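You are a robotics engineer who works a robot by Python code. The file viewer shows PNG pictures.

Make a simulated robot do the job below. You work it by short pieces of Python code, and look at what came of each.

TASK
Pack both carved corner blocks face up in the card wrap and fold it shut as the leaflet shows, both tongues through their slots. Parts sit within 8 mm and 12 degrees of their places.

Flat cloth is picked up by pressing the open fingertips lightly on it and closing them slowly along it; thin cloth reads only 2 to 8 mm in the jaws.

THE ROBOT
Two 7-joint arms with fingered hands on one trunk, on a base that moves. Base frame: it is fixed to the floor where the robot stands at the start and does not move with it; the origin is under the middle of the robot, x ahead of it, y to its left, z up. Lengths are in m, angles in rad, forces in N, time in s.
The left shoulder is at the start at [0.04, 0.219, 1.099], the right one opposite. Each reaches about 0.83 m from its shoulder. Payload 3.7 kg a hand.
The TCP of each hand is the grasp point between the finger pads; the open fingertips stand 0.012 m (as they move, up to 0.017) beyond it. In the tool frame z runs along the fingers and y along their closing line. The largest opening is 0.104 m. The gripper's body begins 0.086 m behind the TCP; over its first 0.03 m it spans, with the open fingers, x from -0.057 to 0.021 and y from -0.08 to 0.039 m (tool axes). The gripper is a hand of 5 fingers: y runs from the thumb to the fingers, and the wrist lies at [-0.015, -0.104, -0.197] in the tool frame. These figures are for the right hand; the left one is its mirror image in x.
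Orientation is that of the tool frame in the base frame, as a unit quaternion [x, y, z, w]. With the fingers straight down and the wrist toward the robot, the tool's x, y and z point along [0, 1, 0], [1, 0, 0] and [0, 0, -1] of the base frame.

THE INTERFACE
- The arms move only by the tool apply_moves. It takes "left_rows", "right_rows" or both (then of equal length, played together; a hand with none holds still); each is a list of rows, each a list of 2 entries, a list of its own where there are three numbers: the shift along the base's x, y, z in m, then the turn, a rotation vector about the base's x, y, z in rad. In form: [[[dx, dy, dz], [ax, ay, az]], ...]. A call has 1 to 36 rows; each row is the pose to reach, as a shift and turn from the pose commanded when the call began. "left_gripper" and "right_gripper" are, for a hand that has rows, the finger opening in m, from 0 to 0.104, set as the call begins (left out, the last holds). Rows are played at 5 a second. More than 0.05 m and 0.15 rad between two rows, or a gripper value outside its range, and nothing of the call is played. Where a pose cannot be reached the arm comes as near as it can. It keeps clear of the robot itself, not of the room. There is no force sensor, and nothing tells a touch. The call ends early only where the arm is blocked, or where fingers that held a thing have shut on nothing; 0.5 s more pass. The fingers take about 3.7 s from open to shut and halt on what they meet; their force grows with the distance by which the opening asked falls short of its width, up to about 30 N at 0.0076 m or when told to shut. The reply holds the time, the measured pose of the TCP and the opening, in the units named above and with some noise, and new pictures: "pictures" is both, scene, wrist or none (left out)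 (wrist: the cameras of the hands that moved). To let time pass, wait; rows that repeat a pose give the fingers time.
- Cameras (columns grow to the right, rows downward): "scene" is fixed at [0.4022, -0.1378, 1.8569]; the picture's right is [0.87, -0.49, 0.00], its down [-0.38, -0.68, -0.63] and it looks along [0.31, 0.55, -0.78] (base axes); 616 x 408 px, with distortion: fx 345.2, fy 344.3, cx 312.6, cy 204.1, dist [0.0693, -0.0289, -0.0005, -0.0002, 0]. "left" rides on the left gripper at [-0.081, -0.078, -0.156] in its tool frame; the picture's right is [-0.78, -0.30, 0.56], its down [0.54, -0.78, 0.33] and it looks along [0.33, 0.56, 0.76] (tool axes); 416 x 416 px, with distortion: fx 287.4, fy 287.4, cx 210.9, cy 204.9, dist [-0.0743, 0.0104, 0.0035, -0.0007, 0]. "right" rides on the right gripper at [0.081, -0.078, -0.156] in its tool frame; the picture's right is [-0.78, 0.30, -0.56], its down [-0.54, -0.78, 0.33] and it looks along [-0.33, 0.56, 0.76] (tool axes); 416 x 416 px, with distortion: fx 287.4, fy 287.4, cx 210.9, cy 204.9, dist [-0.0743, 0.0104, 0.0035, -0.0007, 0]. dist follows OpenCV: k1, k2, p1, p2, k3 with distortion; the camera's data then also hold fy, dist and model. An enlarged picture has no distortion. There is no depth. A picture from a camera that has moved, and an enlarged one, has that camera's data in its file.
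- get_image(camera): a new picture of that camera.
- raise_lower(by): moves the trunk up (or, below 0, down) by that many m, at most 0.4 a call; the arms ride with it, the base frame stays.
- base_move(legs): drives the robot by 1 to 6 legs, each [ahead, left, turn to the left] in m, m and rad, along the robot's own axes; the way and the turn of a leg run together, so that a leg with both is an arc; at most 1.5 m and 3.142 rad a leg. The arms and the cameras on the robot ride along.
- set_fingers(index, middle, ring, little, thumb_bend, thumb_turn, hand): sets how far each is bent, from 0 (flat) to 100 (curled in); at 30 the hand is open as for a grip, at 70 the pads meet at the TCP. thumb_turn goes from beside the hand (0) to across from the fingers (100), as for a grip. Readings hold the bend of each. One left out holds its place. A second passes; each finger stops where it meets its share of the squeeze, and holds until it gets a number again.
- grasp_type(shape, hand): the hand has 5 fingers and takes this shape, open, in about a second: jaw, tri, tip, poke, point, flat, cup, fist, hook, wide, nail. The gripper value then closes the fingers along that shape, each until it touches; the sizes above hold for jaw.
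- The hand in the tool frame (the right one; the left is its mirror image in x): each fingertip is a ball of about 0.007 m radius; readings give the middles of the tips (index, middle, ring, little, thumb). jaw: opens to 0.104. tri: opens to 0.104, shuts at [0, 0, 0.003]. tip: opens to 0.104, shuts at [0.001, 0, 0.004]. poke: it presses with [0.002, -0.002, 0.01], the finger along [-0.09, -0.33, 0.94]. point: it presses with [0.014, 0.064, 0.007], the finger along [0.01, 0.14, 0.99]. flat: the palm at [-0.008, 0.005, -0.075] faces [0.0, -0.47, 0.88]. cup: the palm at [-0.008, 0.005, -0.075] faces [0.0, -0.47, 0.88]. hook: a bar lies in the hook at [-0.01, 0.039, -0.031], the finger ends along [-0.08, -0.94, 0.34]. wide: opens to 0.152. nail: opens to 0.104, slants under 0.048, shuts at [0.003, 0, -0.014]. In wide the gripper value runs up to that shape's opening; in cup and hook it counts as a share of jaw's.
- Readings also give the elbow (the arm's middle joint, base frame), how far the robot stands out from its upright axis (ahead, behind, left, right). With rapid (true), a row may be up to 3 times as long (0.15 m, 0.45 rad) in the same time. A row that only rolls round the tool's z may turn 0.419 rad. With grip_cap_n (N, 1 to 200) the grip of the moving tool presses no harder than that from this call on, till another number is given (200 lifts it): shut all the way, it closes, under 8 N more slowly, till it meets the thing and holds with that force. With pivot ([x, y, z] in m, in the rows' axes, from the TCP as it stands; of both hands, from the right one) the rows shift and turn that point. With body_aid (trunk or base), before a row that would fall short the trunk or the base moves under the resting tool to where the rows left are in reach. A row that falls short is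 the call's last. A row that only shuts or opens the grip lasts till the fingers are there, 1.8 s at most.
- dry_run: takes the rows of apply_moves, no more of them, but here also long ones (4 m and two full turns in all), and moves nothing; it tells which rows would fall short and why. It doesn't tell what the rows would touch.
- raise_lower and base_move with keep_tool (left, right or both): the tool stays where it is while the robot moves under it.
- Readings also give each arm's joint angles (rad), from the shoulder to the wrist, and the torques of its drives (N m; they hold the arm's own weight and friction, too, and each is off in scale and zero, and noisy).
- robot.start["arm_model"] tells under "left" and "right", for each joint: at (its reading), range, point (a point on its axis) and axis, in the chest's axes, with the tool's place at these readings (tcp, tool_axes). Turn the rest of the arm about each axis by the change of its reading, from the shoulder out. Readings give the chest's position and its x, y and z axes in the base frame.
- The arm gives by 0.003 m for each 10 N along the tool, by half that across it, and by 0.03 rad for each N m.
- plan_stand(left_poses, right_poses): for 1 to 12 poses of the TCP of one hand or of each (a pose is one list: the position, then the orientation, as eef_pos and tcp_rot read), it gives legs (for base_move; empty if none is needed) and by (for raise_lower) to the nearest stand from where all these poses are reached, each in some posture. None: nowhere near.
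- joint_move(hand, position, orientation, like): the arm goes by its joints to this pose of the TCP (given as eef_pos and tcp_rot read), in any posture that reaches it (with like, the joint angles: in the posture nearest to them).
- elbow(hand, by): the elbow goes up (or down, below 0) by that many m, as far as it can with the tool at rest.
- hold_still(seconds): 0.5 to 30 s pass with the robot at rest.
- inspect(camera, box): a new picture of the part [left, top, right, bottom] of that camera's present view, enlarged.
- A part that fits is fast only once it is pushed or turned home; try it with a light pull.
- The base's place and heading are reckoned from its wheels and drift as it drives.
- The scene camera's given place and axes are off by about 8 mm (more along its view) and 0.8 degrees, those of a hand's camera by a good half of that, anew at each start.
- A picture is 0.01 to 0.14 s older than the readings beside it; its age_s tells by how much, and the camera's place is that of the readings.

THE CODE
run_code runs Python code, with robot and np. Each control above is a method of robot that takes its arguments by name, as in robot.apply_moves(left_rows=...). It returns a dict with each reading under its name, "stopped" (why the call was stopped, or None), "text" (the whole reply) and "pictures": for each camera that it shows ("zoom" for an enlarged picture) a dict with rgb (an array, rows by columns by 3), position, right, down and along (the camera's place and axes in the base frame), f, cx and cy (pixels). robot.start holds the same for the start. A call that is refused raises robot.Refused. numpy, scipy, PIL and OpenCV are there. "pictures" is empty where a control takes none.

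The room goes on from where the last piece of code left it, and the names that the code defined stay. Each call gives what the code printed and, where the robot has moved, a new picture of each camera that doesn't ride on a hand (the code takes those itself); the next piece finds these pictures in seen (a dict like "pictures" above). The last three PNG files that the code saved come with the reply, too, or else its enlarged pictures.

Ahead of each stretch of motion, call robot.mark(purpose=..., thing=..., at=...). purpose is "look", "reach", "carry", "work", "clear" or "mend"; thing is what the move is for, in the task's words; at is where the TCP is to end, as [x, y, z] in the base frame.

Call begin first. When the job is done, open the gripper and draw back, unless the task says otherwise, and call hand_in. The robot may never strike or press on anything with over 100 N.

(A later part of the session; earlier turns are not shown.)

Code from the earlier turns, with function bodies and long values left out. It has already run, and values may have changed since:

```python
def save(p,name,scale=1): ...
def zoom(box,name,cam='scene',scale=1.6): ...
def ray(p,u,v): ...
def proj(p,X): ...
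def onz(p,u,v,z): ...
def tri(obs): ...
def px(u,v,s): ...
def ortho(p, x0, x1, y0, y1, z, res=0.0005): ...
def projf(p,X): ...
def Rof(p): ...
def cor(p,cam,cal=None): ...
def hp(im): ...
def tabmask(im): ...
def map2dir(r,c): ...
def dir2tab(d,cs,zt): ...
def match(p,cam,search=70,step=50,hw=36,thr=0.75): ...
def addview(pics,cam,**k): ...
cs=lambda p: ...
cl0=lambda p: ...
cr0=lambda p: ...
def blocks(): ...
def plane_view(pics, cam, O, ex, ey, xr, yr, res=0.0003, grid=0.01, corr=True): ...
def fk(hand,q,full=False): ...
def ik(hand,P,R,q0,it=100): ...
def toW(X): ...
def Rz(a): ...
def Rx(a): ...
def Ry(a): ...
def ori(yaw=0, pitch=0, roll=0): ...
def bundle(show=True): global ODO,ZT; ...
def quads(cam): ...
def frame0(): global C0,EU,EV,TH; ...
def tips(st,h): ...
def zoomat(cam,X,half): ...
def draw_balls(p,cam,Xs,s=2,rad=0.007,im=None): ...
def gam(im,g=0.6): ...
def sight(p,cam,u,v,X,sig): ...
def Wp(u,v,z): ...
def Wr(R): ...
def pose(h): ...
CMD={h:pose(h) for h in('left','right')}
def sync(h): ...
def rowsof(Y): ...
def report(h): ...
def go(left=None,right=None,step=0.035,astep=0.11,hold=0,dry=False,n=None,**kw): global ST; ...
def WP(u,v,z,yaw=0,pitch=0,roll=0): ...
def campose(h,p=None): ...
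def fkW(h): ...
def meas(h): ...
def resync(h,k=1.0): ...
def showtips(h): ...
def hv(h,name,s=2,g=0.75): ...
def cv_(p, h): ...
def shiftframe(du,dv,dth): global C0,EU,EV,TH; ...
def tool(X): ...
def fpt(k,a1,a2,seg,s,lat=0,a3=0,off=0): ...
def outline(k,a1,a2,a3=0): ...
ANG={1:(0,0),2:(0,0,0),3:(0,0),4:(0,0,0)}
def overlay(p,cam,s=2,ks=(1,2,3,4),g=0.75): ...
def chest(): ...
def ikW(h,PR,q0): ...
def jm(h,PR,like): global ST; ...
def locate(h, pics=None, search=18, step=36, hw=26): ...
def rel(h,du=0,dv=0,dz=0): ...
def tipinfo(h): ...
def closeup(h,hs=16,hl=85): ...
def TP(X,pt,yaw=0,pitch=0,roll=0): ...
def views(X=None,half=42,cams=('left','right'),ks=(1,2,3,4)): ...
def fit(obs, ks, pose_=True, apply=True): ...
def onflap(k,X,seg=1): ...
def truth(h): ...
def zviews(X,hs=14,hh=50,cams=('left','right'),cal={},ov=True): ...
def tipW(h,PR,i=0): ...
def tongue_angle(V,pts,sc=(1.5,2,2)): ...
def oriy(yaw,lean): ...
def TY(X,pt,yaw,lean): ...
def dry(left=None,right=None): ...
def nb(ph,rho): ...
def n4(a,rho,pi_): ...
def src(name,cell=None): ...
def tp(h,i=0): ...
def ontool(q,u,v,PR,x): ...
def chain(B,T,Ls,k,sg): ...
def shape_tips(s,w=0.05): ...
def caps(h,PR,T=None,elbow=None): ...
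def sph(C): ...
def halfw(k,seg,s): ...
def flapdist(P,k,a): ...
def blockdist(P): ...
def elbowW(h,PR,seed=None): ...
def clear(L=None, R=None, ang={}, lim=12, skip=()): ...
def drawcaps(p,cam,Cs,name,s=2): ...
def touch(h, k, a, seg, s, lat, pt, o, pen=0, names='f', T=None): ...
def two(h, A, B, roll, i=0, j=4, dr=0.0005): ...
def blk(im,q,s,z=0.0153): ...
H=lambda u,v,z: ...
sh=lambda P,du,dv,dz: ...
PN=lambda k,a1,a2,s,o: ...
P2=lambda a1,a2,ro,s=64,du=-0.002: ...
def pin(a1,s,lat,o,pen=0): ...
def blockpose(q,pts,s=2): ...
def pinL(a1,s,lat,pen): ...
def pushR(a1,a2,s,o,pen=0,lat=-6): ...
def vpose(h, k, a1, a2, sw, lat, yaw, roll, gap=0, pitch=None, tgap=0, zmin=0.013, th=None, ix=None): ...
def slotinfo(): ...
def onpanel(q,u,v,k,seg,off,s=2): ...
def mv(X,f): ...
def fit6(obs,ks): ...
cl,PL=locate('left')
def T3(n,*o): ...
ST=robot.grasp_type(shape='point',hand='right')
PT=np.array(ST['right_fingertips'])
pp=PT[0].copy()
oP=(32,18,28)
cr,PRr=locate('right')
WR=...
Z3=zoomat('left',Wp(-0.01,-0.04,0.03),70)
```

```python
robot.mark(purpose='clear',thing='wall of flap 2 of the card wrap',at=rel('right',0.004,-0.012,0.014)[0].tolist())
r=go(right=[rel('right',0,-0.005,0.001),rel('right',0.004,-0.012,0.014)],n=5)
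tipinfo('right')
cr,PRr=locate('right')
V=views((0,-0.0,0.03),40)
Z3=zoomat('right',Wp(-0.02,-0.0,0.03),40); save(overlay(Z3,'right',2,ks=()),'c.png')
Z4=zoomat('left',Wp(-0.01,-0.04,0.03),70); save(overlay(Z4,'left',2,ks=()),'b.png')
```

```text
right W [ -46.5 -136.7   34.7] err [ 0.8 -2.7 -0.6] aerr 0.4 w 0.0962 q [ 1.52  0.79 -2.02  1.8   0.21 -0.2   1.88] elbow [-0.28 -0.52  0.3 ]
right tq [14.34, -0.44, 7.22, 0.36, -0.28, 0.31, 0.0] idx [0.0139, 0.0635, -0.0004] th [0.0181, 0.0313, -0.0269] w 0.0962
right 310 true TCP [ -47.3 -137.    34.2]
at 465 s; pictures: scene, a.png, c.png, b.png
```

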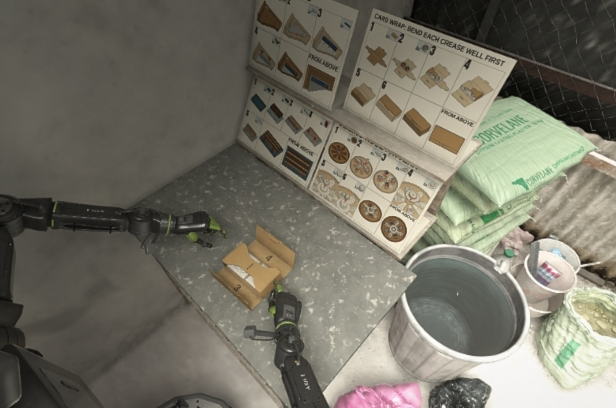

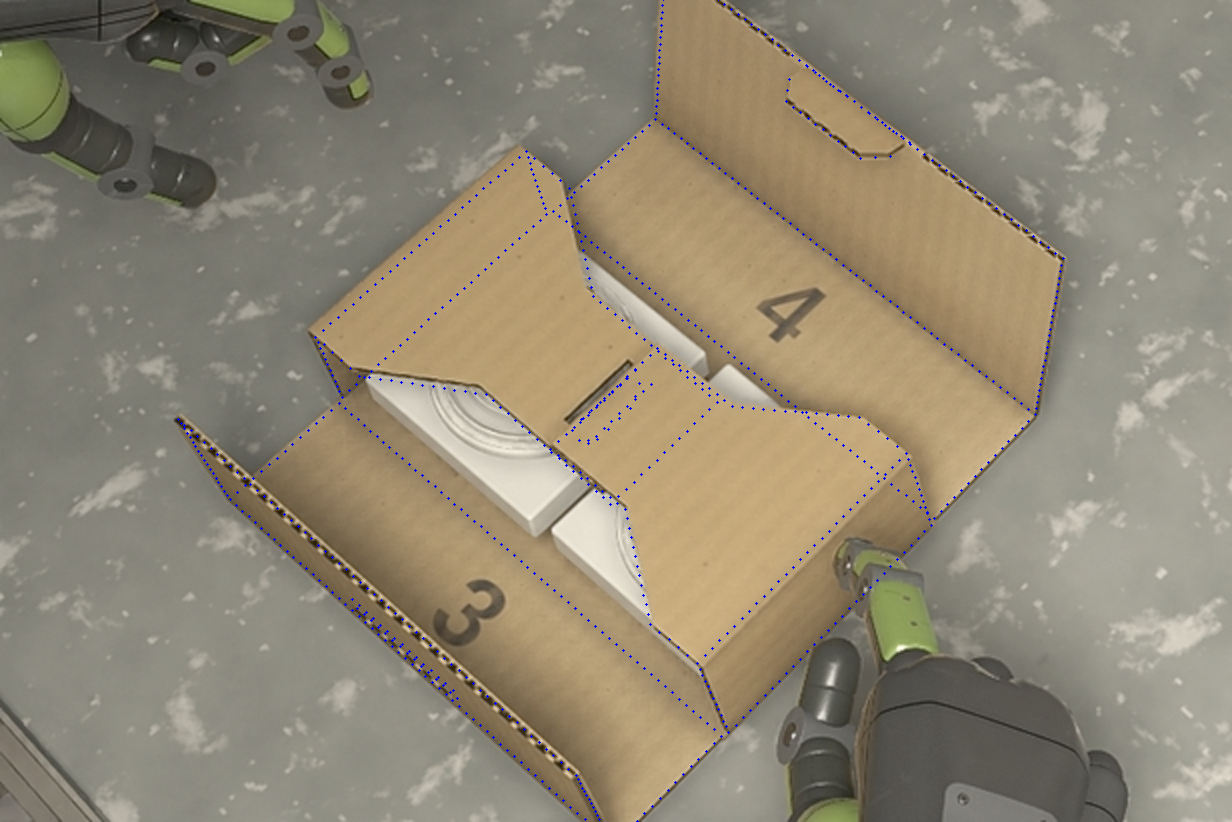

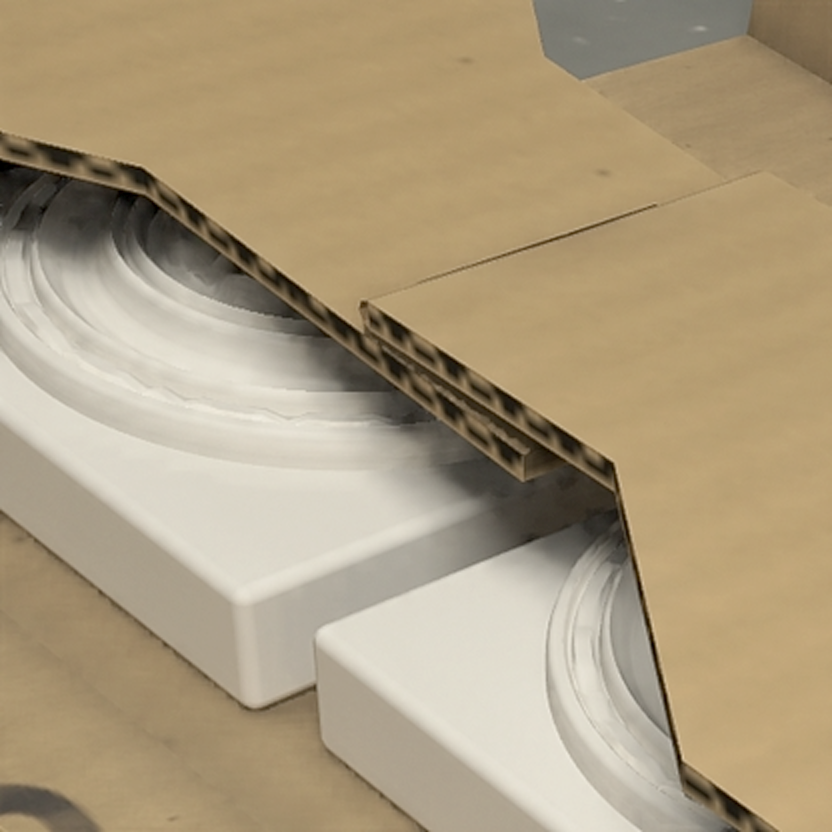

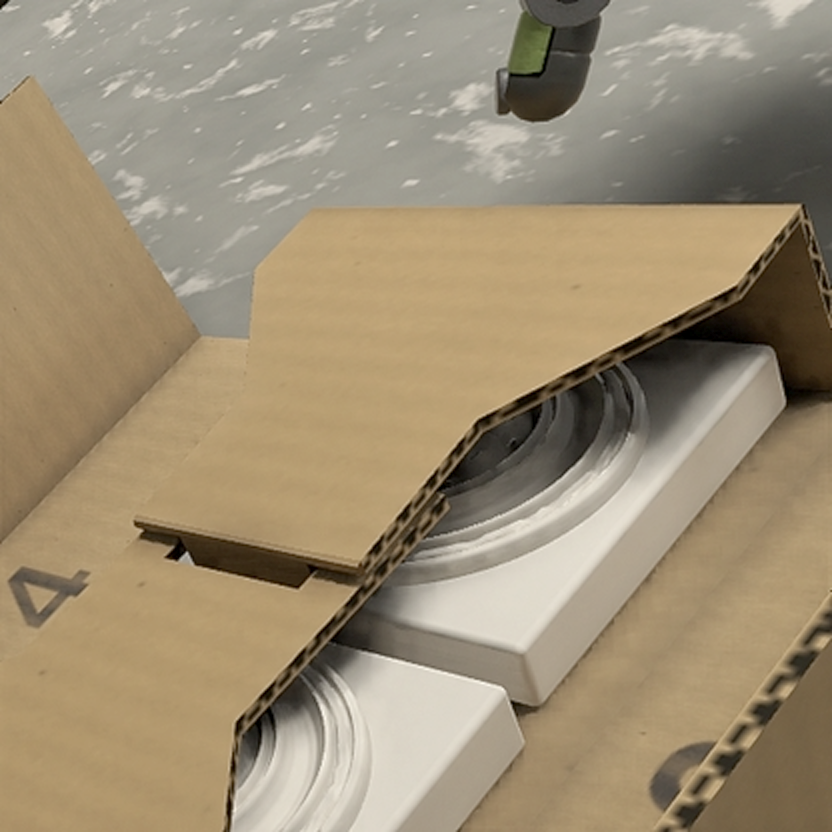

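```python
qs=cor(V['scene'],'scene'); zr=cor(Z3,'right',cr); zl=cor(Z4,'left',cl)
x=fit([(qs,2,308,329,1,1,0,45.4,-1),(qs,2,520,145,1,1,0,-45.4,-1),(qs,2,479,385,1,1,55,23.2,-1),(zr,2,143,168,1,1,55,23.2,-1),(zr,2,526,452,1,1,111,23.2,-1),(zl,2,237,720,1,1,55,23.2,-1),(zl,2,445,494,1,1,111,23.2,-1),
(qs,2,700,666,2,1,0,-45.4,-1),(qs,2,909,456,2,1,0,45.4,-1),(zl,2,802,205,2,1,0,-45.4,-1),(zl,2,310,209,2,1,0,45.4,-1),(zl,2,361,566,2,1,89,-23.2,-1),(zr,2,367,300,2,1,89,-23.2,-1),(zr,2,615,461,2,1,55,-23.2,-1),(zr,2,683,762,2,1,20.5,-45.4,-1)],[1,2],pose_=False)
slotinfo()
PT=np.array(ST['right_fingertips']); pp=PT[0].copy()
def r4(a1,a2,s,v,o,pen=0): return TP(fpt(4,a1,a2,1,s,v,0,-8.2+pen),pp,*o)
for v,o in [(-45,(35,0,35)),(-30,(45,0,32)),(-20,(55,5,28))]:
    print(v,o)
    for a1,a2,s in [(0,77,20),(20,84,17),(45,88,13),(70,88,9),(90,86,6)]:
        R=r4(a1,a2,s,v,o); print(a1,(toW(R[0]+R[1]@pp)*1000).round(0),elbowW('right',R)[1].round(2),end=' '); clear(None,(R,PT),{4:(a1,a2,90)},12)
```

```text
shift [-0.  0. -0.] {1: [83.9, 97.6], 2: [96.2, 84.8, 90.0]} res mm [0.9 0.4 0.2 0.2 0.3 1.3 0.9 0.8 0.9 1.6 1.3 1.2 0.3 1.  0.8]
tongue tip [-0.   3.8 24.5] on top 1 [89.9  0.  11.9] root [89.2  0.  -3.8]
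-45 (35, 0, 35)
0 [108. -45.  19.] [ 1.42  0.22 -1.96  0.65 -0.4   0.77  2.64] R-table: f02 12 | R-F4: f00 -7,f01 3,f02 0,palm 7,f10 0,f11 1,t2 7
20 [ 97. -45.  36.] [ 1.52  0.27 -2.09  0.82 -0.29  0.68  2.65] R-F2: t1 11,t2 12 | R-F4: f01 10,f02 0,f10 -1,f11 -0,t2 -4
45 [ 79. -45.  50.] [ 1.62  0.32 -2.2   1.   -0.18  0.59  2.63] R-F4: f02 0,f10 1,f11 2,t1 -5,t2 -8
70 [ 59. -45.  57.] [ 1.7   0.35 -2.29  1.15 -0.07  0.51  2.59] R-F4: f02 0,f10 6,f11 7,t1 3,t2 4
90 [ 42. -45.  58.] [ 1.75  0.36 -2.34  1.25  0.01  0.45  2.53] R-F2: f02 11 | R-F4: f02 0,f10 10,f11 11
-30 (45, 0, 32)
0 [108. -30.  19.] [ 1.33 -0.07 -1.65  0.03 -0.64  1.17  2.4 ] right reach 0.012 q4 0.03 | R-table: f02 12 | R-F4: f00 -4,f01 4,f02 0,palm -5,f10 -8,f11 -9,f12 12,f20 6,f21 7,t2 3
20 [ 97. -30.  36.] [ 1.38  0.1  -1.74  0.39 -0.62  1.04  2.54] R-F4: f01 11,f02 0,f10 -2,f11 -4,f12 7,f20 9,f21 10,t0 11,t1 6,t2 -8
45 [ 79. -30.  50.] [ 1.49  0.23 -1.94  0.71 -0.48  0.88  2.61] R-F4: f02 0,f10 5,f11 4,f12 10,f20 11,f21 12,t0 4,t1 -10,t2 -9
70 [ 59. -30.  57.] [ 1.58  0.29 -2.06  0.92 -0.37  0.76  2.61] R-F4: f02 0,f10 9,f11 10,f20 11,t1 6,t2 7
90 [ 42. -30.  58.] [ 1.63  0.32 -2.14  1.04 -0.3   0.68  2.6 ] R-F4: f02 0,f10 10,f11 11,f20 11,f21 12
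-20 (55, 5, 28)
0 [108. -20.  19.] [ 1.33 -0.08 -1.88  0.03 -0.37  1.19  2.22] right reach 0.025 q4 0.03 | R-table: f02 12 | R-F4: f00 -4,f01 3,f02 0,palm -5,f10 -2,f11 -8,f12 0,f20 9,f21 7,t1 11,t2 1
20 [ 97. -20.  36.] [ 1.35 -0.07 -1.61  0.05 -0.67  1.21  2.25] right reach 0.011 q4 0.05 | R-F4: f01 10,f02 0,f10 4,f11 -3,f12 -0,t0 3,t1 2,t2 -9
45 [ 79. -20.  50.] [ 1.41  0.15 -1.76  0.52 -0.59  1.01  2.42] R-F4: f02 0,f10 8,f11 6,f12 7,t0 0,t1 -9,t2 -8
70 [ 59. -20.  57.] [ 1.49  0.25 -1.9   0.79 -0.5   0.87  2.47] R-F4: f02 0,f10 10,f11 11,f20 11,f21 12,t1 5,t2 6
90 [ 42. -20.  58.] [ 1.54  0.31 -1.98  0.94 -0.44  0.78  2.48] R-F4: f02 0,f10 10,f11 11,f20 9,f21 9
at 465 s; pictures: none, as the robot has not moved
```

```python
S4=[(0,77,20),(20,84,17),(45,88,13),(70,88,9),(90,86,6)]
res_=[]
for v in(-58,-66,-72):
  for yaw in(10,20,30):
    for pit in(-12,-4,4):
      for ro in(38,45,52):
        m=99;nm=''
        for a1,a2,s in S4:
            R=r4(a1,a2,s,v,(yaw,pit,ro)); P,r_,N=sph([c for c in caps('right',R,PT) if c[0] not in('f02',)])
            d=np.minimum(np.minimum(flapdist(P,4,(a1,a2,90))+np.where(np.isin(N,['f01','f00']),0.005,0),flapdist(P,2,ANG[2])),P[:,2])-r_
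            if d.min()<m: m=d.min(); nm=(a1,N[d.argmin()])
        res_.append((round(m*1000,1),v,yaw,pit,ro,nm))
for v in(-58,-66,-72):
    for q in sorted([x for x in res_ if x[1]==v],reverse=True)[:6]: print(q,elbowW('right',r4(0,77,20,v,q[2:5]))[1].round(2))
```

```text
(np.float64(-5.0), -58, 30, -4, 38, (20, np.str_('t2'))) [ 1.43  0.24 -1.99  0.65 -0.36  0.8   2.7 ]
(np.float64(-5.0), -58, 30, -12, 52, (20, np.str_('t2'))) [ 1.3   0.05 -1.88  0.11 -0.25  1.28  2.62]
(np.float64(-5.9), -58, 30, -4, 52, (20, np.str_('t2'))) [ 1.26  0.1  -1.65  0.22 -0.42  1.13  2.6 ]
(np.float64(-5.9), -58, 30, -4, 45, (20, np.str_('t2'))) [ 1.33  0.19 -1.83  0.45 -0.38  0.96  2.65]
(np.float64(-6.1), -58, 20, -12, 38, (20, np.str_('t2'))) [ 1.51  0.22 -2.15  0.71 -0.3   0.76  2.88]
(np.float64(-6.6), -58, 20, -12, 45, (20, np.str_('t2'))) [ 1.41  0.21 -2.    0.58 -0.29  0.87  2.81]
(np.float64(-0.6), -66, 30, 4, 45, (0, np.str_('f30'))) [ 1.39  0.34 -2.01  0.8  -0.09  0.64  2.51]
(np.float64(-0.8), -66, 30, -4, 45, (20, np.str_('t2'))) [ 1.33  0.2  -1.83  0.46 -0.37  0.97  2.64]
(np.float64(-0.8), -66, 30, -12, 45, (20, np.str_('t2'))) [ 1.32  0.03 -1.81  0.1  -0.42  1.26  2.63]
(np.float64(-1.2), -66, 30, -12, 52, (0, np.str_('f30'))) [ 1.29  0.04 -1.77  0.07 -0.35  1.33  2.61]
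(np.float64(-1.2), -66, 20, -12, 52, (0, np.str_('f30'))) [ 1.31  0.18 -1.82  0.38 -0.32  1.03  2.74]
(np.float64(-1.2), -66, 10, -12, 52, (0, np.str_('f30'))) [ 1.48  0.32 -2.19  0.87  0.11  0.6   2.71]
(np.float64(5.1), -72, 30, -12, 45, (20, np.str_('t2'))) [ 1.32  0.05 -1.78  0.11 -0.45  1.27  2.62]
(np.float64(4.1), -72, 30, -4, 45, (0, np.str_('f30'))) [ 1.33  0.22 -1.83  0.46 -0.37  0.97  2.64]
(np.float64(3.5), -72, 20, -4, 45, (45, np.str_('t2'))) [ 1.5   0.33 -2.18  0.89  0.    0.56  2.64]
(np.float64(2.9), -72, 30, 4, 38, (45, np.str_('t2'))) [ 1.49  0.35 -2.13  0.91 -0.09  0.52  2.52]
(np.float64(2.8), -72, 30, -4, 38, (20, np.str_('t2'))) [ 1.43  0.27 -1.98  0.66 -0.37  0.81  2.69]
(np.float64(2.5), -72, 20, -12, 45, (20, np.str_('t2'))) [ 1.41  0.24 -1.99  0.59 -0.3   0.88  2.8 ]
at 465 s; pictures: none, as the robot has not moved
```

```python
print({k:ST[k] for k in ST if 'bend' in k or 'finger' in k and 'tips' not in k})
PT2=PT.copy(); PT2[4]=[0,-0.059,0.002]
S4=[(0,77,22),(20,84,18),(45,88,14),(70,88,10),(90,86,7)]
res_=[]
for v in(-50,-58,-66):
  for yaw in(5,15,25):
    for pit in(-14,-6,2):
      for ro in(30,37,44):
        m=99;nm=''
        for a1,a2,s in S4:
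            R=r4(a1,a2,s,v,(yaw,pit,ro)); P,r_,N=sph([c for c in caps('right',R,PT2) if c[0] not in('f02',)])
            d=np.minimum(np.minimum(np.minimum(flapdist(P,4,(a1,a2,90))+np.where(np.isin(N,['f01','f00']),0.005,0),flapdist(P,2,ANG[2])),P[:,2]),np.minimum(flapdist(P,3,(min(90,a1*1.8),90)),blockdist(P)))-r_
            if d.min()<m: m=d.min(); nm=(a1,str(N[d.argmin()]))
        res_.append((round(float(m)*1000,1),v,yaw,pit,ro,nm))
for v in(-50,-58,-66):
    for q in sorted([x for x in res_ if x[1]==v],reverse=True)[:6]: print(q,elbowW('right',r4(0,77,20,v,q[2:5]))[1].round(2))
```

```text
{'left_bend': [52.0, 93.0, 95.0, 96.0, 53.0, 100.0], 'right_bend': [29.0, 100.0, 100.0, 100.0, 99.0, 87.0]}
(4.0, -50, 25, -14, 44, (20, 'f10')) [ 1.32 -0.03 -1.69  0.03 -0.58  1.24  2.7 ]
(3.3, -50, 25, -6, 44, (45, 'f10')) [ 1.42  0.23 -2.01  0.64 -0.25  0.78  2.73]
(2.6, -50, 25, -14, 37, (20, 'f10')) [ 1.38  0.06 -1.78  0.3  -0.65  1.08  2.83]
(1.6, -50, 15, -14, 44, (45, 'f10')) [ 1.49  0.22 -2.17  0.71 -0.16  0.74  2.87]
(0.6, -50, 25, -14, 30, (20, 'f10')) [ 1.48  0.12 -1.99  0.54 -0.62  0.93  2.94]
(0.5, -50, 15, -14, 37, (0, 'f00')) [ 1.59  0.18 -2.31  0.8  -0.17  0.66  2.95]
(11.5, -58, 25, -14, 44, (0, 'f01')) [ 1.32 -0.02 -1.68  0.03 -0.58  1.25  2.69]
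(9.1, -58, 25, -14, 37, (0, 'f00')) [ 1.39  0.09 -1.8   0.33 -0.64  1.08  2.82]
(8.8, -58, 15, -14, 44, (0, 'f00')) [ 1.49  0.24 -2.16  0.72 -0.17  0.74  2.87]
(8.4, -58, 25, -6, 44, (0, 'f30')) [ 1.42  0.25 -2.01  0.65 -0.25  0.79  2.72]
(4.6, -58, 15, -14, 37, (0, 'f00')) [ 1.59  0.2  -2.31  0.81 -0.17  0.66  2.94]
(3.9, -58, 25, -6, 37, (0, 'f00')) [ 1.52  0.25 -2.16  0.78 -0.25  0.67  2.77]
(11.5, -66, 25, -14, 44, (0, 'f01')) [ 1.32 -0.01 -1.68  0.03 -0.59  1.26  2.68]
(10.6, -66, 25, -14, 37, (0, 'f01')) [ 1.39  0.11 -1.81  0.36 -0.62  1.08  2.82]
(9.8, -66, 15, -14, 44, (0, 'f01')) [ 1.49  0.25 -2.16  0.73 -0.17  0.75  2.86]
(8.7, -66, 15, -14, 37, (0, 'f00')) [ 1.59  0.22 -2.3   0.82 -0.18  0.67  2.93]
(8.4, -66, 25, -6, 44, (0, 'f30')) [ 1.41  0.27 -2.    0.66 -0.25  0.8   2.71]
(7.8, -66, 25, -6, 37, (0, 'f00')) [ 1.52  0.27 -2.15  0.79 -0.26  0.68  2.76]
at 465 s; pictures: none, as the robot has not moved
```

```python
o4=(12,-10,43); V4=-65; V3=58
def p4top(a1,a2,s,gap=0,o=None): return TP(fpt(4,a1,a2,1,s,V4,0,-8.2-gap),pp,*(o or o4))
def p4wall(a1,drop,gap=0,o=None):
    c=fpt(4,a1,0,1,0,V4); return TP(c+np.array([8.4+gap,0,-drop])/1000,pp,*(o or o4))
TL=np.array(ST['left_fingertips'])*[-1,1,1]; tL,iL=tp('left',4),tp('left',0)
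y3,r3=-12,-12
L0=TP(fpt(3,*ANG[3],1,55,V3,0,-8.2-5),iL,y3,44,r3)
print((toW(L0[0]+L0[1]@tL)*1000).round(0))
for L,a3,R,a4 in [(L0,ANG[3],p4top(0,77,38,5),(0,77)),(vpose('left',3,32,104,39,V3,y3,r3,pitch=44,zmin=0.014)[0],(32,104),p4top(30,92,35),(30,92)),(vpose('left',3,55,98,39,V3,y3,r3)[0],(55,98),p4top(56,98,33),(56,98)),
   (vpose('left',3,32,104,39,V3,y3,r3,pitch=44,zmin=0.014)[0],(32,104),p4wall(28,2),(28,77)),(vpose('left',3,72,98,39,V3,y3,r3)[0],(72,98),p4wall(58,5),(58,77)),(vpose('left',3,90,87,40,V3,y3,r3,pitch=45)[0],(90,87),p4wall(90,8),(90,77)),(vpose('left',3,90,87,40,V3,y3,r3,pitch=17)[0],(90,89),p4wall(90,8),(90,90))]:
    print(a3,a4,(toW(L[0]+L[1]@tL)*1000).round(0),(toW(L[0]+L[1]@iL)*1000).round(0),(toW(R[0]+R[1]@pp)*1000).round(0),elbowW('left',L)[1].round(2),elbowW('right',R)[1].round(2))
    clear((L,TL),(R,PT2),{3:a3,4:(*a4,90)},10)
```

```text
[-155.  -57.   15.]
(0.8, 85.7) (0, 77) [-155.  -57.   15.] [-110.  -58.   56.] [117. -65.  35.] [ 0.41  0.61 -1.23  2.2  -0.72 -1.1   1.53] [ 1.63  0.26 -2.35  0.93  0.08  0.53  2.8 ]
L-table: t2 7 | L-F3: f02 5 | R-F4: f00 7,f01 8,f02 5 | hands f02/t2 112
(32, 104) (30, 92) [-85. -58.  15.] [-39. -59.  56.] [ 78. -65.  59.] [ 0.55  0.56 -1.19  2.01 -0.6  -0.98  1.56] [ 1.8   0.32 -2.48  1.24  0.32  0.38  2.65]
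L-table: t2 7 | L-F2: f02 6 | L-F3: f01 -2,f02 -6,f10 8,f11 9,f20 8,f21 9,t2 -1 | R-F4: f02 0 | hands f02/t2 40
(55, 98) (56, 98) [-77. -58.  28.] [-31. -59.  69.] [ 48. -65.  63.] [ 0.6   0.56 -1.19  2.02 -0.55 -1.    1.54] [ 1.87  0.35 -2.52  1.41  0.46  0.3   2.51]
L-F3: f02 0,t2 -1 | R-F4: f02 0 | hands f02/t2 49
(32, 104) (28, 77) [-85. -58.  15.] [-39. -59.  56.] [ 99. -65.  22.] [ 0.55  0.56 -1.19  2.01 -0.6  -0.98  1.56] [ 1.65  0.29 -2.39  1.04  0.18  0.45  2.7 ]
L-table: t2 7 | L-F2: f02 6 | L-F3: f01 -2,f02 -6,f10 8,f11 9,f20 8,f21 9,t2 -1 | R-F4: f01 8,f02 0 | hands f02/t2 51
(72, 98) (58, 77) [-68. -58.  36.] [-12. -64.  61.] [ 82. -65.  37.] [ 0.97  0.6  -1.37  1.98  0.05 -1.06  1.46] [ 1.73  0.31 -2.45  1.18  0.29  0.39  2.64]
L-F3: f02 0,t2 -1 | R-F4: f01 8,f02 2 | hands f02/t2 41
(90, 87) (90, 77) [-56. -58.  41.] [-11. -58.  83.] [ 56. -65.  41.] [ 0.66  0.55 -1.19  1.98 -0.51 -0.98  1.54] [ 1.79  0.35 -2.49  1.34  0.42  0.31  2.51]
L-F2: t2 6 | L-F3: t2 -1 | R-F2: f02 3 | R-F4: f01 7,f02 0 | hands t2/t2 39
(90, 89) (90, 90) [-56. -58.  41.] [  2. -67.  58.] [ 56. -65.  41.] [ 1.17  0.58 -1.46  1.87  0.38 -1.02  1.4 ] [ 1.79  0.35 -2.49  1.34  0.42  0.31  2.51]
L-F2: f02 8,t2 6 | L-F3: f02 2,t2 -1 | L-F4: f02 0 | R-F2: f02 3 | R-F4: f01 7,f02 0 | hands t2/t2 39
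at 465 s; pictures: none, as the robot has not moved
```

```python
L0=sh(TP(fpt(3,*ANG[3],1,54,V3,0,-8.2-6),iL,y3,43,r3),0,0,0.001); R0=p4top(0.3,76.6,38,7)
WL1=[TP([-0.105,0.080,0.090],tL,-26,36,-10),TP([-0.150,0.000,0.078],tL,-17,41,-12)]
WR1=[TP([0.04,-0.118,0.062],pp,22,4,36),TP([0.095,-0.125,0.056],pp,*o4)]
WL2=[sh(L0,-0.012,0.008,0.022),L0]; WR2=[TP([0.120,-0.100,0.044],pp,*o4),R0]
for l,w,T in zip(WL1+WL2,WR1+WR2,[PT,PT2,PT2,PT2]): clear((l,TL),(w,T),{},12)
r=go(left=WL1+WL2,right=WR1+WR2,step=0.02,dry=True)
if 'every row' in r['text']:
    robot.mark(purpose='reach',thing='flaps 3 and 4 of the card wrap',at=L0[0].tolist())
    r=go(left=WL1,right=WR1,step=0.018)
    if not r['stopped']:
        ST=robot.set_fingers(thumb_bend=30,thumb_turn=100,hand='right'); print(ST['stopped'],ST['right_fingertips'],ST['right_bend'])
```

```text
hands f02/f02 201
hands f02/t2 180
R-F4: f02 10 | hands f02/t2 149
L-table: t1 12,t2 8 | L-F3: f01 12,f02 6 | R-F4: f00 9,f01 10,f02 7 | hands f02/t2 114
14 rows every row is in reach
left fingertips at the last pose, as now bent (base frame): [[0.41, 0.318, 0.897], [0.35, 0.322, 0.909], [0.34, 0.337, 0.909], [0.333, 0.348, 0.911], [0.366, 0.304, 0.857]]
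right fingertips at the last pose, as now bent (base frame): [[0.63, 0.382, 0.873], [0.612, 0.297, 0.907], [0.618, 0.282, 0.901], [0.625, 0.273, 0.895], [0.616, 0.352, 0.899]]
left W [-125.8    1.1  103.2] err [1.3 3.4 3.3] aerr 0.5 w 0.0462 q [ 1.11  0.94 -1.7   2.4  -0.39 -1.13  1.83] elbow [-0.36  0.37  0.23]
right W [  36.5 -158.3   53.7] err [ 0.2 -3.3 -0.6] aerr 0.4 w 0.0962 q [ 1.79  0.4  -2.54  1.16  0.37  0.53  2.54] elbow [-0.22 -0.42  0.37]
None [[0.0139, 0.0635, -0.0004], [-0.0091, -0.0072, -0.0568], [-0.0244, -0.0104, -0.0634], [-0.0372, -0.0096, -0.0676], [0.0031, -0.0418, 0.0049]] [29.0, 100.0, 100.0, 100.0, 35.0, 99.0]
at 469 s; pictures: scene
```

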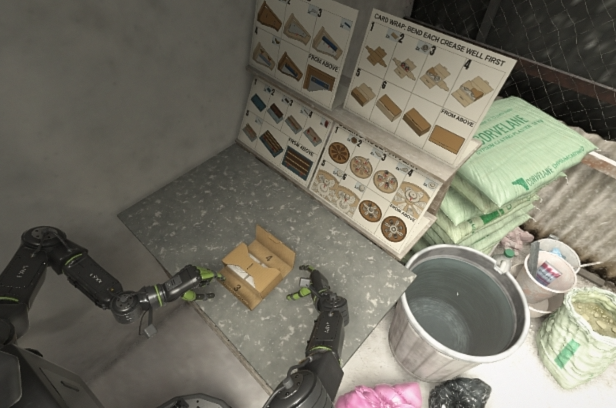

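```python
PT3=np.array(ST['right_fingertips'])
ok=True
for R in [R0,p4top(0.3,76.6,38),p4wall(28,2),p4wall(90,8)]:
    P,r_,N=sph([c for c in caps('right',R,PT3) if c[0][0]=='t']); d=(flapdist(P,2,ANG[2])-r_).min()*1000; print(round(d,1),(toW(R[0]+R[1]@PT3[4])*1000).round(0)); ok&=d>4
print(ok)
```

```text
8.5 [  20. -103.   37.]
8.7 [  14. -103.   39.]
7.1 [  -0. -103.   24.]
9.2 [ -43. -103.   44.]
True
at 469 s; pictures: none, as the robot has not moved
```

```python
r=go(left=WL2,right=WR2,step=0.012)
cl,PL=locate('left'); cr,PRr=locate('right')
print(tipW('left',PL,4),tipW('left',PL,0),tipW('right',PRr,4),tipW('right',PRr,0)); tipinfo('left'); tipinfo('right')
print((toW(L0[0]+L0[1]@tL)*1000).round(1),(toW(L0[0]+L0[1]@iL)*1000).round(1),(toW(R0[0]+R0[1]@pp)*1000).round(1))
V=views((0,-0.02,0.03),46)
```

```text
left W [-133.2  -55.7   40.9] err [2.2 1.6 2.6] aerr 0.7 w 0.0462 q [ 0.92  0.65 -1.76  2.22 -0.61 -1.38  1.86] elbow [-0.33  0.31  0.16]
right W [ 62.3 -96.   32.6] err [ 0.9 -0.7 -0.7] aerr 0.3 w 0.1078 q [ 1.66  0.24 -2.45  0.93  0.27  0.54  2.68] elbow [-0.21 -0.36  0.33]
left 169 true TCP [-135.9  -55.7   40.1]
right 461 true TCP [ 61.4 -97.   32.8]
[-157.3  -56.4   17.7] [-110.4  -57.1   57.4] [   5.8 -114.2   38.5] [118.9 -66.7  34.5]
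left tq [7.28, 0.9, 5.84, 3.52, -1.52, -0.15, 0.12] idx [0.0001, 0.0305, 0.0039] th [-0.0001, -0.0309, 0.0029] w 0.0462
right tq [19.0, -1.39, 5.01, -4.32, 0.35, 0.02, -0.05] idx [0.0139, 0.0635, -0.0004] th [0.0002, -0.0584, 0.0026] w 0.1078
[-157.   -57.1   15.7] [-110.6  -58.    55.9] [119.2 -65.   35. ]
at 471 s; pictures: scene, a.png, b.png, c.png
```

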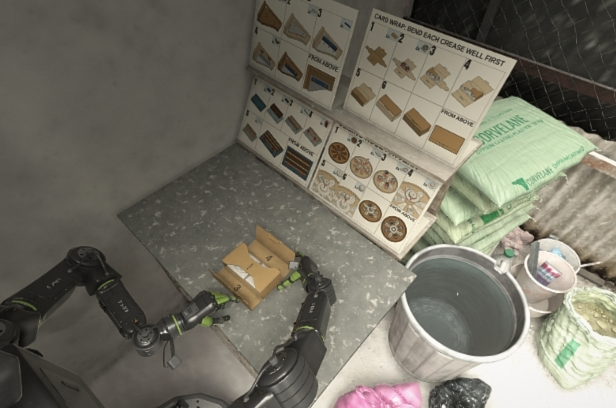

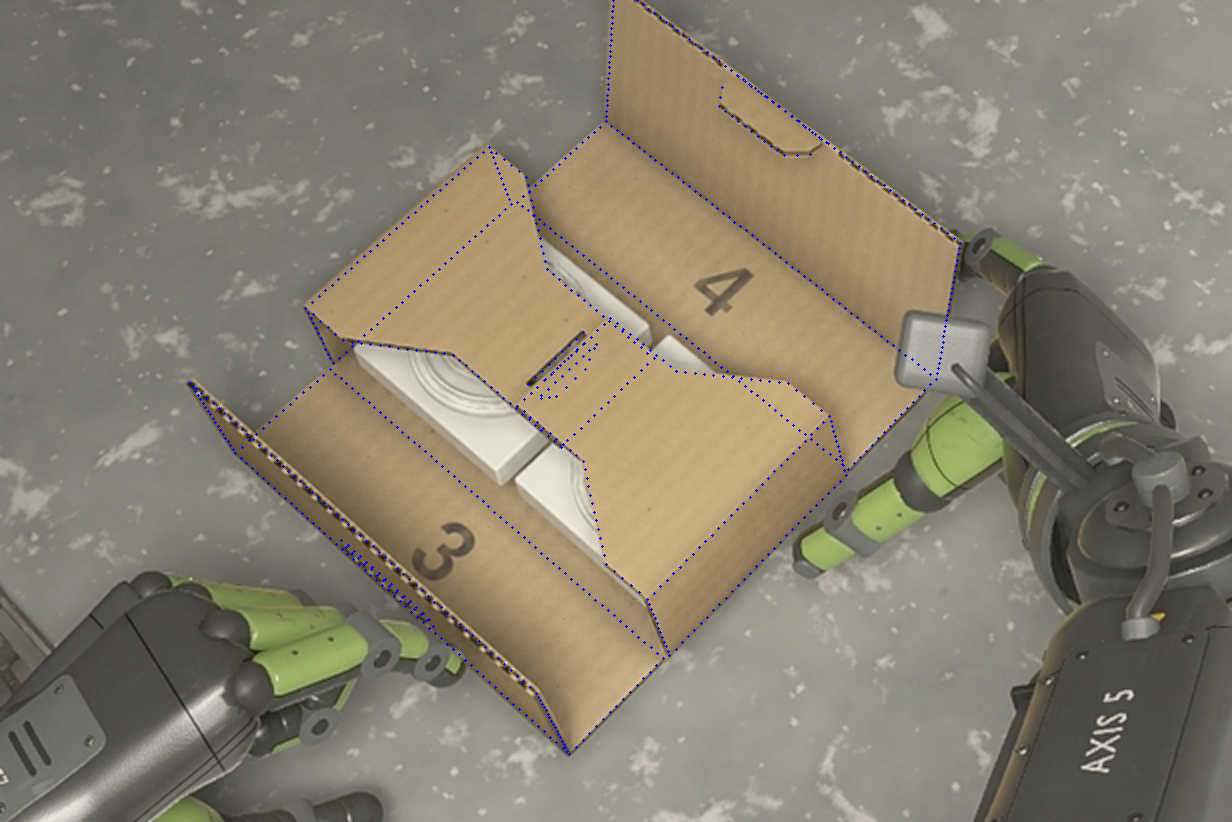

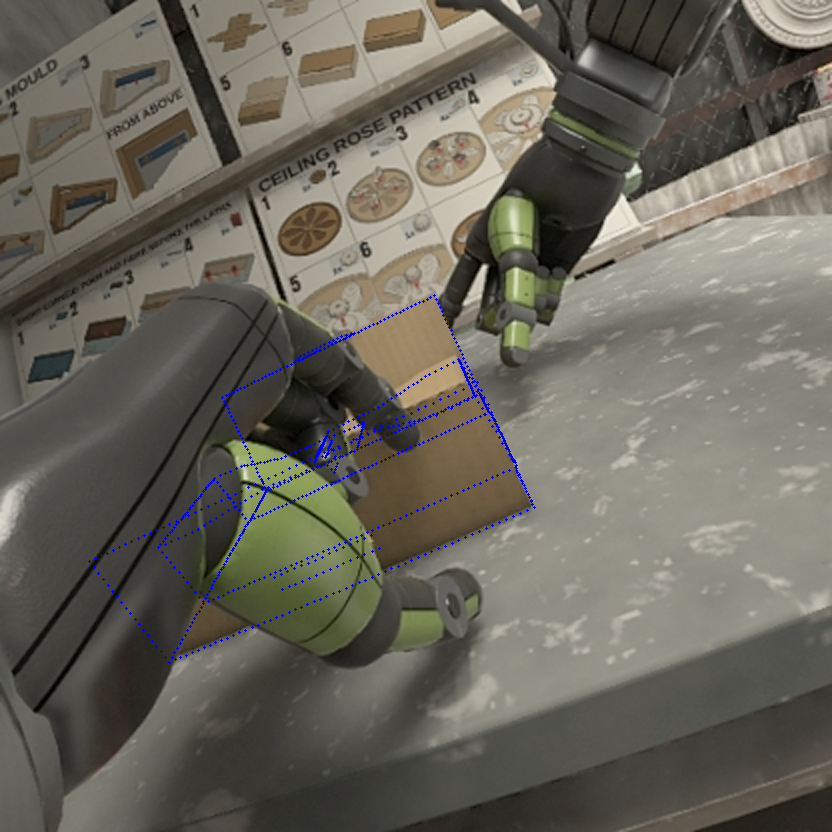

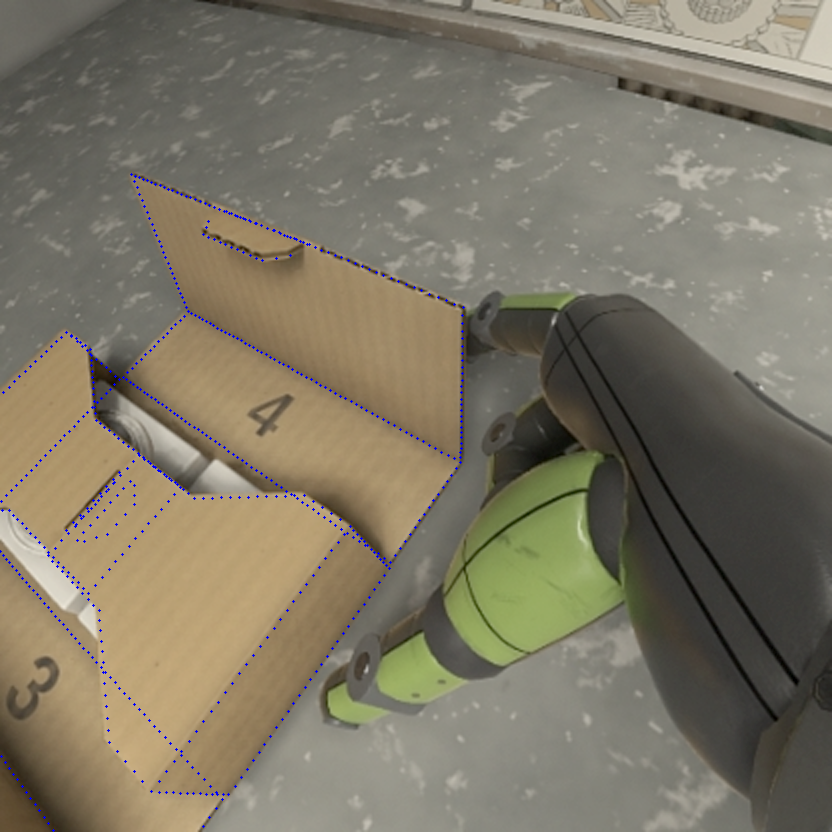

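```python
def l3top(a1,a2,s,p=43): return TP(fpt(3,a1,a2,1,s,V3,0,-8.2),iL,y3,p,r3)
def l3v(a1,a2,sw=39,**k): return vpose('left',3,a1,a2,sw,V3,y3,r3,zmin=0.014,**k)[0]
dL=np.array([0.0015,-0.001,-0.001]); dR=np.array([-0.0005,0.001,0.0005])
WL=[sh(P,*dL) for P in [l3top(1,86,53.5),l3top(15,100,53),l3top(32,107,50),l3v(52,101)]]
WR=[sh(P,*dR) for P in [p4top(0.3,77,38),p4top(15,88,37),p4top(32,95,35),p4top(53,98,33)]]
robot.mark(purpose='work',thing='base creases of flaps 3 and 4 of the card wrap',at=WL[-1][0].tolist())
r=go(left=WL,right=WR,n=16)
ANG[3]=(52,101); ANG[4]=(53,98,90)
V=views((0,-0.0,0.03),44)
tipinfo('left'); tipinfo('right')
```

```text
left W [-56.3 -56.1  52.1] err [-0.7  2.   3.3] aerr 0.8 w 0.0439 q [ 1.02  0.61 -1.68  2.03 -0.49 -1.2   1.9 ] elbow [-0.31  0.3   0.18]
right W [ -6.1 -94.7  61.8] err [ 0.5 -0.5  0.2] aerr 0.5 w 0.1098 q [ 1.84  0.39 -2.44  1.41  0.27  0.28  2.64] elbow [-0.23 -0.41  0.39]
left tq [9.28, 0.77, 7.4, 2.22, -1.68, -0.48, 0.11] idx [0.0001, 0.0305, 0.0039] th [-0.001, -0.0297, 0.003] w 0.0439
right tq [16.57, -1.13, 5.53, -2.67, -0.03, 0.15, -0.04] idx [0.0141, 0.0639, -0.0017] th [0.0002, -0.0584, 0.0026] w 0.1098
at 475 s; pictures: scene, a.png, b.png, c.png
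```

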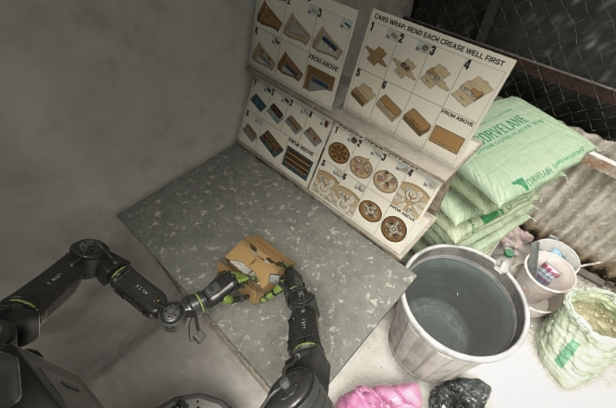

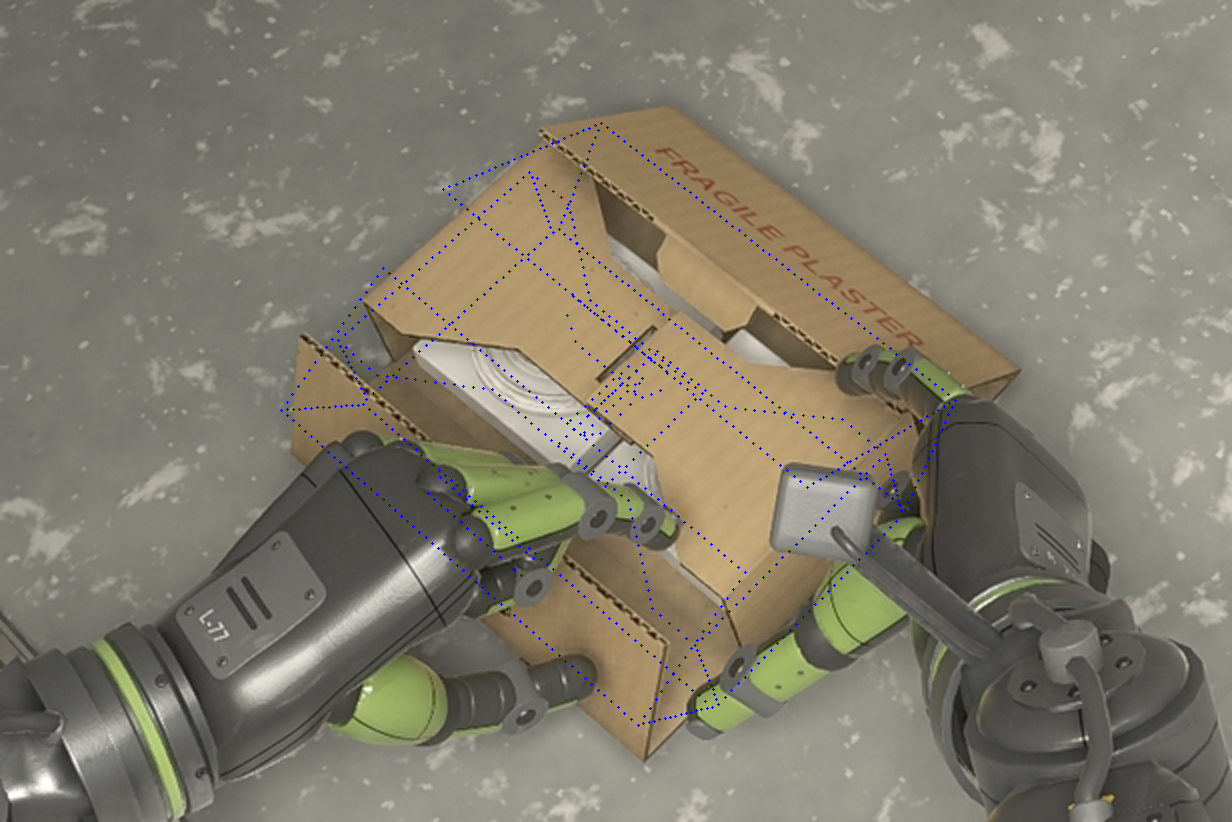

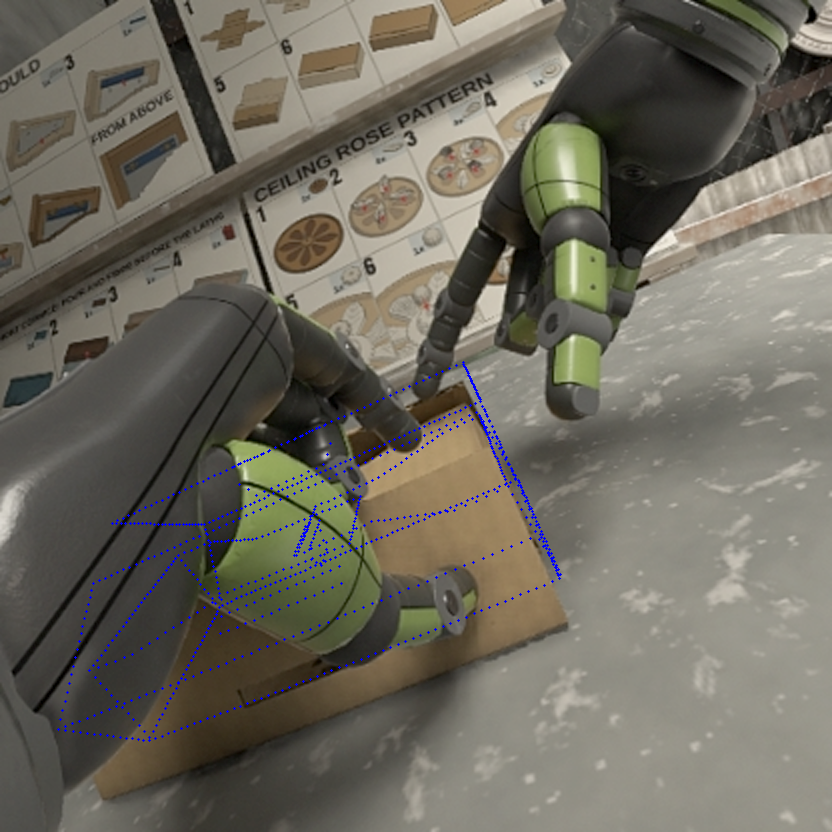

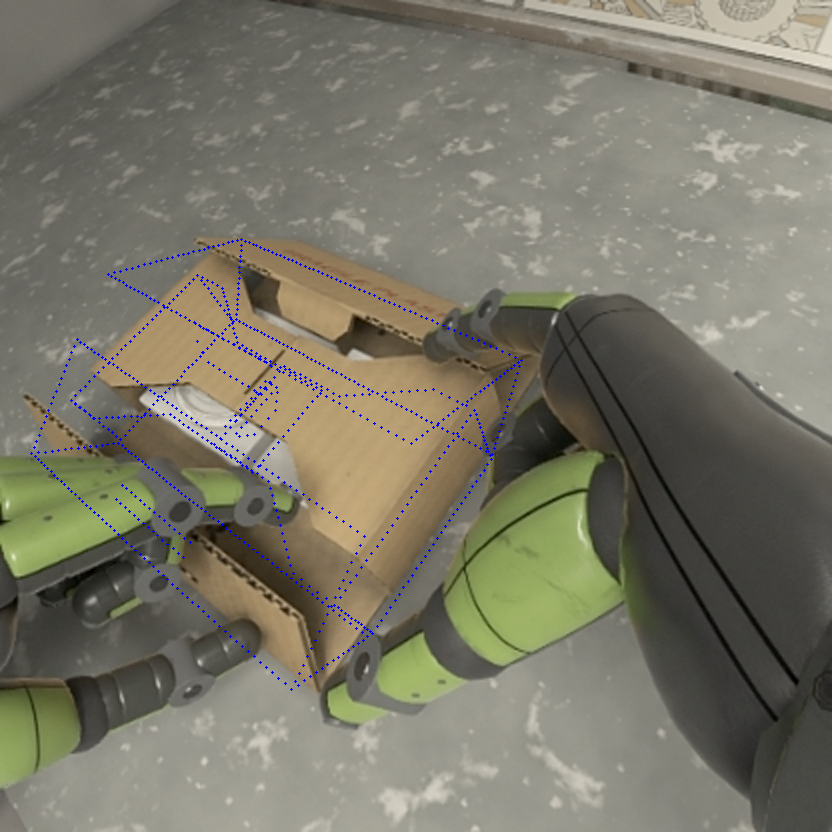

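```python
cl,PL=locate('left'); cr,PRr=locate('right')
qs=cor(V['scene'],'scene'); ql=cor(V['left'],'left',cl); qr=cor(V['right'],'right',cr)
ANG[3]=(5,90); ANG[4]=(10,125,90)
OB=[(qs,2,362,303,1,1,0,45.4,-1),(qs,2,521,349,1,1,55,23.2,-1),(qs,2,585,403,2,1,89,-23.2,-1),(qs,2,677,312,2,1,89,23.2,-1),(qs,2,648,446,2,1,55,-23.2,-1),(qs,2,727,607,2,1,0,-45.4,-1),(qs,2,392,362,1,0,0,45.4,0),
(qs,2,302,334,3,1,59.4,-88.4,0),(qs,2,667,643,3,1,59.4,88.4,0),(qs,2,645,762,3,1,0,88.4,0),(qs,2,292,452,3,1,0,-88.4,0),(qs,2,540,131,4,1,78.2,88.4,0),(qs,2,672,106,4,1,0,88.4,0),(qs,2,1019,370,4,1,0,-88.4,0),
(ql,2,568,624,3,1,0,88.4,-1),(ql,2,103,798,3,1,0,-88.4,-1),(ql,2,485,452,3,1,59.4,88.4,0),(ql,2,464,382,4,1,78.2,-88.4,0),
(qr,2,25,396,3,1,59.4,-88.4,0),(qr,2,301,619,3,1,59.4,88.4,0),(qr,2,320,690,3,1,0,88.4,0),(qr,2,92,374,1,1,0,45.4,-1),(qr,2,364,563,2,1,0,-45.4,-1),(qr,2,196,241,4,1,78.2,88.4,0)]
x=fit6(OB,[1,2,3,4])
print(tipW('left',PL,4),tipW('left',PL,0),tipW('right',PRr,4),tipW('right',PRr,0))
Z=zviews((0.01,-0.04,0.04),24,70,cal={'left':cl,'right':cr},ov=False)
```

```text
left 93 true TCP [-57.6 -56.9  50.8]
right 544 true TCP [ -7.3 -96.2  61.1]
shift [17.1  4.6 -0.5] rx,ry,rz [ 0.3 -1.4  0.5] {1: [84.1, 96.5], 2: [95.1, 83.3, 90.0], 3: [5.3, 105.6], 4: [0.6, 135.8, 90.0]} res [1.  1.3 1.2 2.1 4.7 1.3 0.7 0.6 0.7 1.1 0.3 0.2 0.3 0.2 0.8 0.7 1.7 1.  0.6 0.1 0.5 0.4 2.  0.7]
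[-77.8 -58.7  28.9] [-32.5 -58.   68.6] [ -62.9 -113.3   66.7] [ 51.  -66.5  64. ]
at 475 s; pictures: a.png, b.png, c.png
```

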